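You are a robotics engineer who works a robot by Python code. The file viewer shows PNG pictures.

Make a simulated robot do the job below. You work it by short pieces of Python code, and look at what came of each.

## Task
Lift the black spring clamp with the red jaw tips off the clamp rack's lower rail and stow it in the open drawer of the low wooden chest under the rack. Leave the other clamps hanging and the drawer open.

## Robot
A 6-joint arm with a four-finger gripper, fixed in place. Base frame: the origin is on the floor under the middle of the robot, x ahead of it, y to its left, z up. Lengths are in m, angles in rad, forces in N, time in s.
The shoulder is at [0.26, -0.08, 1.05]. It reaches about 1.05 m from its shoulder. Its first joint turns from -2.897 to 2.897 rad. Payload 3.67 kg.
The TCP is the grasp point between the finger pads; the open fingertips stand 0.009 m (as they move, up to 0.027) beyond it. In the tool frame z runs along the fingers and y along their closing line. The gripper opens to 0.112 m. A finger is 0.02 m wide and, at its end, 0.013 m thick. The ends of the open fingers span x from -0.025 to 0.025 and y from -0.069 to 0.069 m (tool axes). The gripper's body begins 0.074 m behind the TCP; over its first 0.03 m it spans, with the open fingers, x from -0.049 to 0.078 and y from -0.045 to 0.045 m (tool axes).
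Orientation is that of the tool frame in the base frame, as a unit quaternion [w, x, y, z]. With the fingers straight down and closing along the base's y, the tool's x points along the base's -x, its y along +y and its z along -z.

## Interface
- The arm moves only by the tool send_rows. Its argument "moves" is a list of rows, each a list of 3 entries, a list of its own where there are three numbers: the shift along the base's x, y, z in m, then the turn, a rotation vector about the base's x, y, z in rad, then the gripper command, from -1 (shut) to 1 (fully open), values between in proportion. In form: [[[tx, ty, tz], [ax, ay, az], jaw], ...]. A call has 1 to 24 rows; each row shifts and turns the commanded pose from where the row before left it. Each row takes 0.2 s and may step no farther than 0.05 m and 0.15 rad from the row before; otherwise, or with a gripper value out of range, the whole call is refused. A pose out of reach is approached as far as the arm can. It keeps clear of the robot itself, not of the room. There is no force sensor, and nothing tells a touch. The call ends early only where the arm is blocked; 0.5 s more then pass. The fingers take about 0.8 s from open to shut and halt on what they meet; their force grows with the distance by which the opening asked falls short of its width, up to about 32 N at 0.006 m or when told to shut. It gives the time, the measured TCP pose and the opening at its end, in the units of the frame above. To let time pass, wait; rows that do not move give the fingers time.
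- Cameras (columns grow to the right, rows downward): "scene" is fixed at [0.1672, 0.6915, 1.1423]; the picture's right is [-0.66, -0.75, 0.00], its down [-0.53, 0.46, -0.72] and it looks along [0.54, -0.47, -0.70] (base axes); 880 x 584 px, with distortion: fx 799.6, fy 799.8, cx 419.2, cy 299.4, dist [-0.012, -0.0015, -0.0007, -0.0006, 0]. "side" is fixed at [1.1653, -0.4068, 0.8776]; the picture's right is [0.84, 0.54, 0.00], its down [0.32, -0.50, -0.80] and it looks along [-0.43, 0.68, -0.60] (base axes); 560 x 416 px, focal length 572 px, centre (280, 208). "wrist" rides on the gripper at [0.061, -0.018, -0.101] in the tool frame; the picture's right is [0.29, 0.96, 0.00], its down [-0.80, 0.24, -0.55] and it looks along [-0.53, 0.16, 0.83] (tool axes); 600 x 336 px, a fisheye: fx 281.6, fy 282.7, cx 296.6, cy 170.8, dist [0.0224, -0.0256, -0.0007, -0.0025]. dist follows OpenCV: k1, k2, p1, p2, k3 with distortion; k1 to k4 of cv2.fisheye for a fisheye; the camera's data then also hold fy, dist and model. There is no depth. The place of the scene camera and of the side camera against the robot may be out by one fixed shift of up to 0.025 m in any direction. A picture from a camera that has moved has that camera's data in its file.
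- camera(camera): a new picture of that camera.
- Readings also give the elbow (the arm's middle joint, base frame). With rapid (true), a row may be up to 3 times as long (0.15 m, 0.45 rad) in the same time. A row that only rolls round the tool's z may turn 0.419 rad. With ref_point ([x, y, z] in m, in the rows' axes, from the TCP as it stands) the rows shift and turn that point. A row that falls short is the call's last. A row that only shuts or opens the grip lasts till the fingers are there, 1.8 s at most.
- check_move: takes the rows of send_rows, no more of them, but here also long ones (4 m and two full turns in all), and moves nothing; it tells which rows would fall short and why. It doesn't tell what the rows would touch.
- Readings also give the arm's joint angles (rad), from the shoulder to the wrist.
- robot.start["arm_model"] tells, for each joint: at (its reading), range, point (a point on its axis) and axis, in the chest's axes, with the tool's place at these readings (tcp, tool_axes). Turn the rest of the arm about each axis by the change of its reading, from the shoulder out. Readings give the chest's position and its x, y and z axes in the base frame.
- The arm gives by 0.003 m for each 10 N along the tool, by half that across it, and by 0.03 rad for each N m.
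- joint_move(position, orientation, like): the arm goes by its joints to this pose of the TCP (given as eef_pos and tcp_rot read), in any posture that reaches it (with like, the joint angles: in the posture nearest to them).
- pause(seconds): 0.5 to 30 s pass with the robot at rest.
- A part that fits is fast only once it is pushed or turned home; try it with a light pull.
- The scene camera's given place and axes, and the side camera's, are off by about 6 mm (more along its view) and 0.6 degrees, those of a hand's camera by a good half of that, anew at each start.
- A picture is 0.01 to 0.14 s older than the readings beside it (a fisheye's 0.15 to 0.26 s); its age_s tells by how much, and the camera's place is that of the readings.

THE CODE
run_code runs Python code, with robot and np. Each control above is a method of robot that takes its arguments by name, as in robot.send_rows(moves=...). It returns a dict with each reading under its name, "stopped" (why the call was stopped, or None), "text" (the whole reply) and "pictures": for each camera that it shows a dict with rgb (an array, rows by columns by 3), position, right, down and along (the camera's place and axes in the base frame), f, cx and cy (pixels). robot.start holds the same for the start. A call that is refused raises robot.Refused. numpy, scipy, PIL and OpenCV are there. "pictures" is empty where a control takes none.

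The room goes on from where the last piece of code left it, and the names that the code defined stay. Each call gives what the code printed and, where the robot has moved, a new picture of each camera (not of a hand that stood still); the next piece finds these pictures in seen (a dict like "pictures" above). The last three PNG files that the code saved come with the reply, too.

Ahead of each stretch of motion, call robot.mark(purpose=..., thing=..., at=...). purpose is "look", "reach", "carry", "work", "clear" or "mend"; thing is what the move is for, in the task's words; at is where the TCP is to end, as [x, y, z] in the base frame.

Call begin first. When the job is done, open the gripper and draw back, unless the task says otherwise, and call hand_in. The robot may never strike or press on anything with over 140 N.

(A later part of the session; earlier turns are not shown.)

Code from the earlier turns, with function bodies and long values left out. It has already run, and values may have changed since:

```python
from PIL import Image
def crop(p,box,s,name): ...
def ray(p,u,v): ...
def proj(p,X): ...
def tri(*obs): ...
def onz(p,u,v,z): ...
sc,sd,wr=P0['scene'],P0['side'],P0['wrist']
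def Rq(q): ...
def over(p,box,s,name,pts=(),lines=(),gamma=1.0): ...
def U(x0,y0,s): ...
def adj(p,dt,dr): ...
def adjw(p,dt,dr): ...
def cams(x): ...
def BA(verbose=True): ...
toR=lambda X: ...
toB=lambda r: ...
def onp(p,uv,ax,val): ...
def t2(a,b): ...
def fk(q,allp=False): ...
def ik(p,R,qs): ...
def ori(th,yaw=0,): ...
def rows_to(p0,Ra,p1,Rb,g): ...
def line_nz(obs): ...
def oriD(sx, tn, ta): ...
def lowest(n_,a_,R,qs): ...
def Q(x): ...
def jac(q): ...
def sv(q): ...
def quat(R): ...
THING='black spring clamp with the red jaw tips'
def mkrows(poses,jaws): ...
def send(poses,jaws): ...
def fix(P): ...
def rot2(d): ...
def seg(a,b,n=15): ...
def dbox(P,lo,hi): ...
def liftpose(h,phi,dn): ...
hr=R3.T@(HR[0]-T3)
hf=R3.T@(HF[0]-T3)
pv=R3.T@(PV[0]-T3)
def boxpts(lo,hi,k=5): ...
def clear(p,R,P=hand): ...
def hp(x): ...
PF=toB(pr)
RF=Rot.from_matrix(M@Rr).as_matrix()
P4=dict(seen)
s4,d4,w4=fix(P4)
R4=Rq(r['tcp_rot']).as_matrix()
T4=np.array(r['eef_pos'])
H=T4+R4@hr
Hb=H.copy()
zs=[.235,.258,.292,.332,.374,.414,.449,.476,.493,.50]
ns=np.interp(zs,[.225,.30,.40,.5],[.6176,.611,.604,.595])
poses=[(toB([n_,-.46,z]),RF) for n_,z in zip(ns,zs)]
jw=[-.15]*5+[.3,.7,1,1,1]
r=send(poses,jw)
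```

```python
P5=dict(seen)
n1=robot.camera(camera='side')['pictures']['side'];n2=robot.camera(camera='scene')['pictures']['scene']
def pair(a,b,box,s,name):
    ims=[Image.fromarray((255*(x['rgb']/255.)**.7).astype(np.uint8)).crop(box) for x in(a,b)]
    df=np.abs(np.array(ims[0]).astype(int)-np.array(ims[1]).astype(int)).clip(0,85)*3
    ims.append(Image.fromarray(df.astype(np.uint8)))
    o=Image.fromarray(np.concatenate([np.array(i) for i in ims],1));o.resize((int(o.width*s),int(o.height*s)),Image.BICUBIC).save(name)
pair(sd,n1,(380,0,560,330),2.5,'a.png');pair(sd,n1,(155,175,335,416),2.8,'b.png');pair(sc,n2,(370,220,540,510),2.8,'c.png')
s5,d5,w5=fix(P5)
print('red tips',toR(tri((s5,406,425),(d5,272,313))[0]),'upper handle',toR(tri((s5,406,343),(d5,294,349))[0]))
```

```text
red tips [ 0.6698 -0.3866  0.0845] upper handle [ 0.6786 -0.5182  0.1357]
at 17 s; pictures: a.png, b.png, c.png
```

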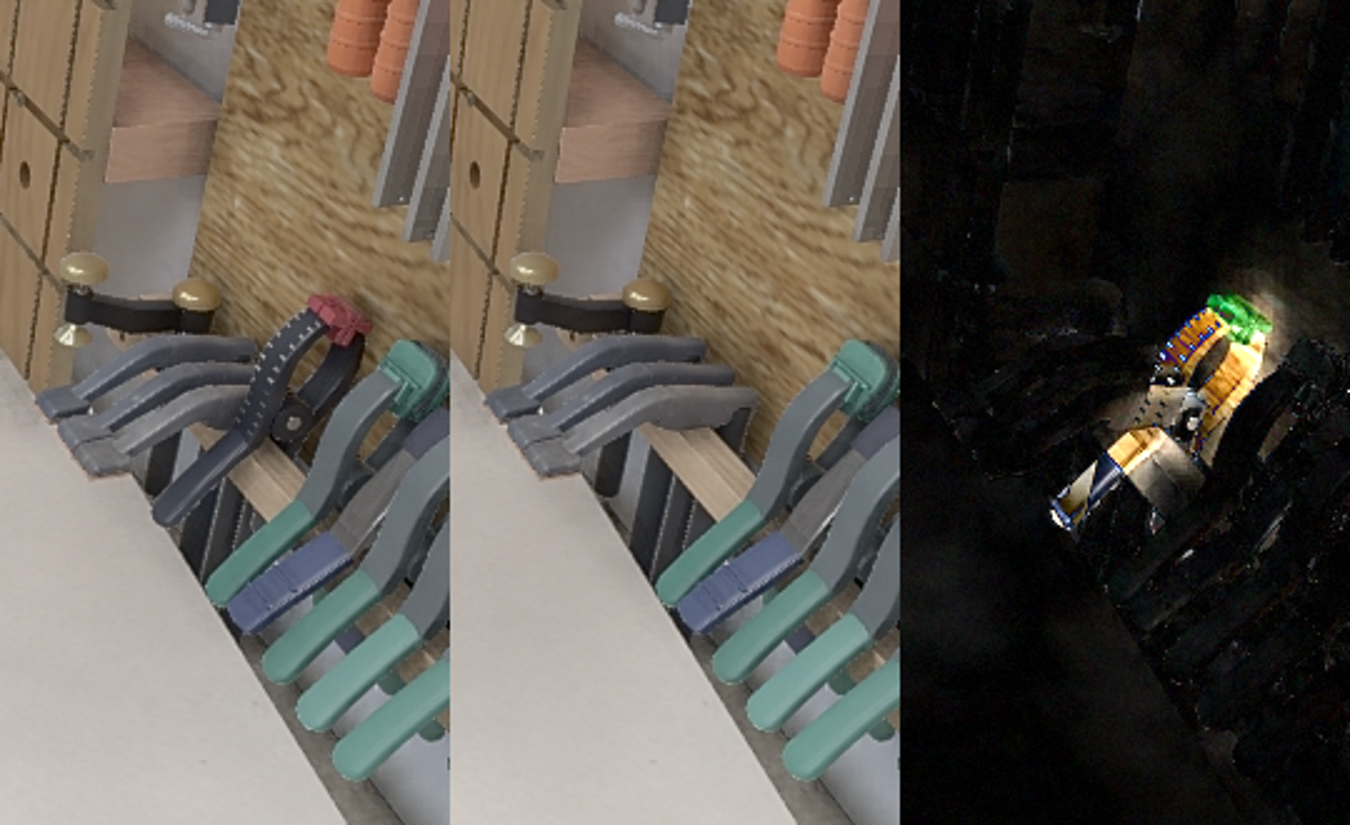

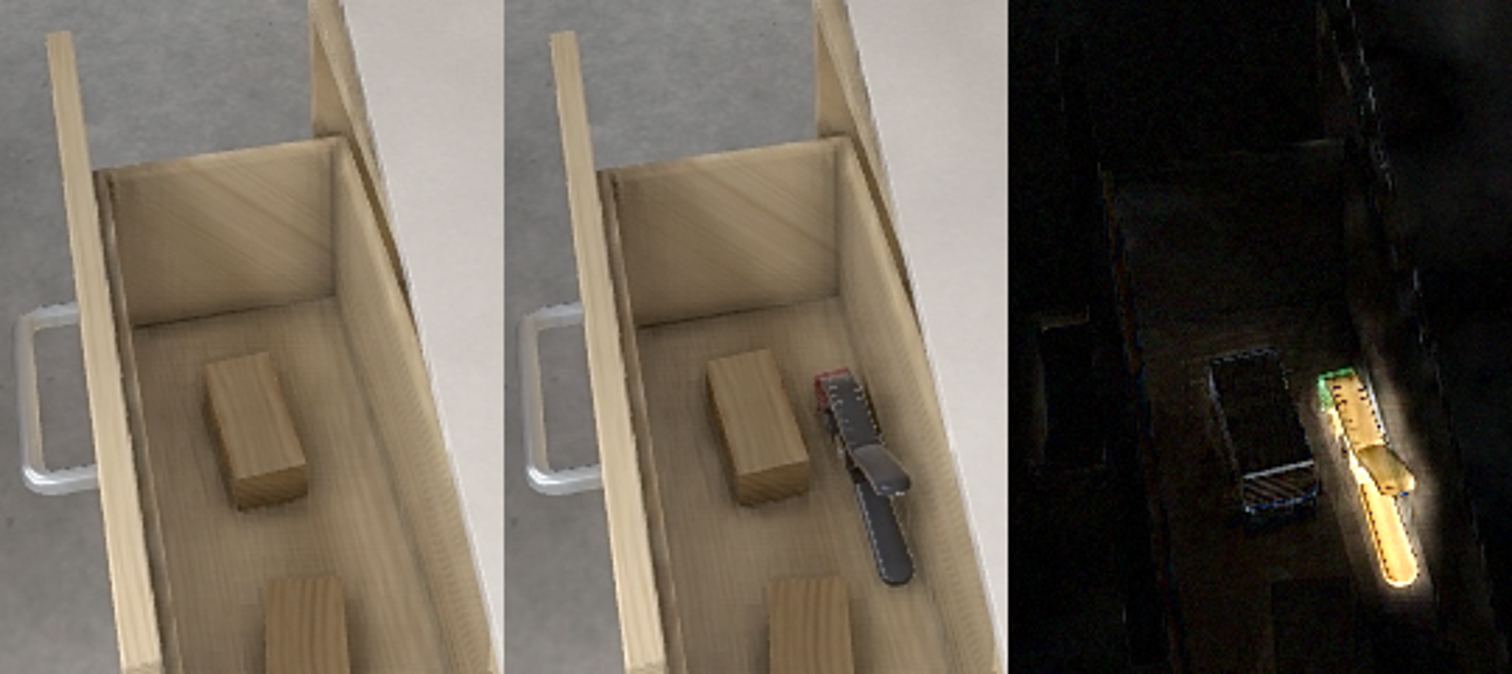

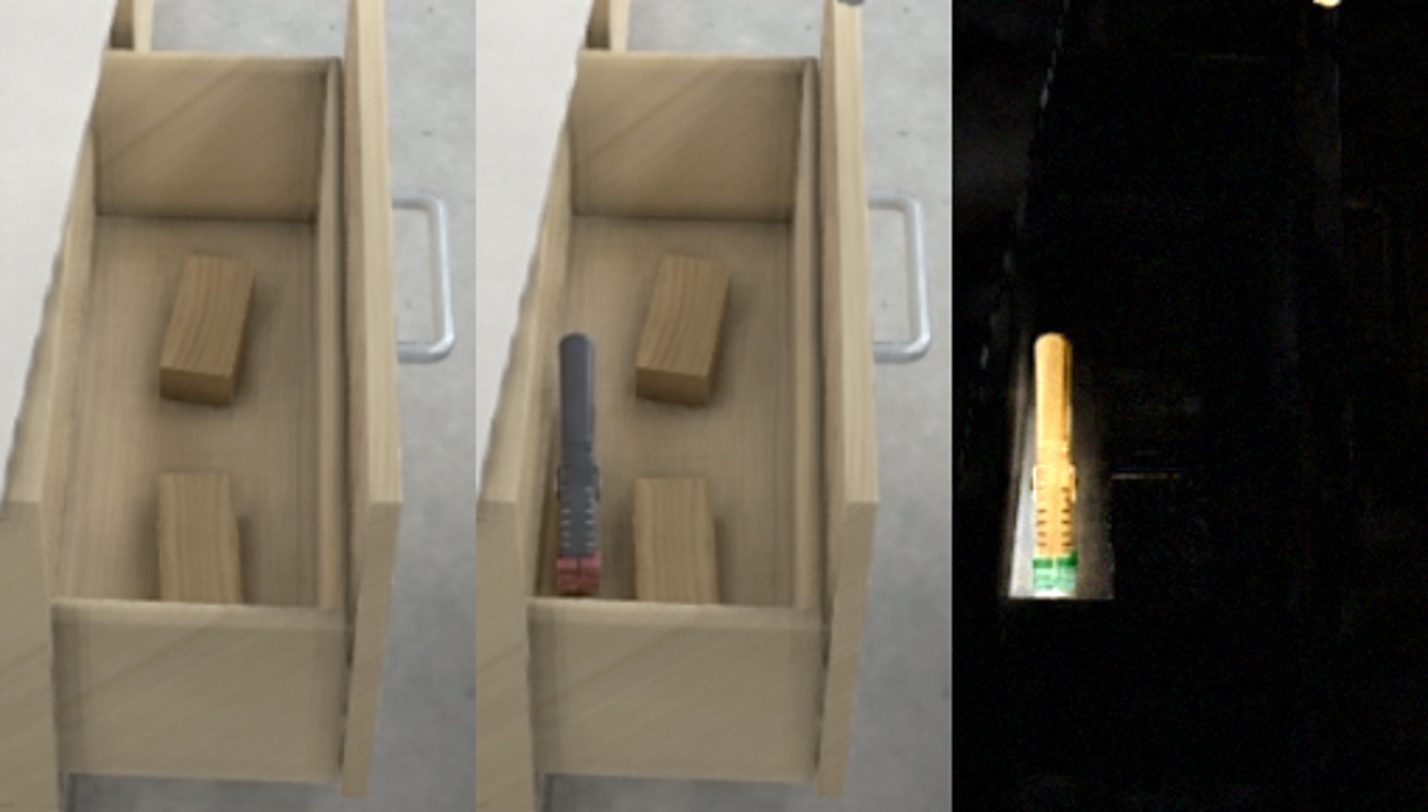

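Request:
hand_in()

```text
Handed in.
```

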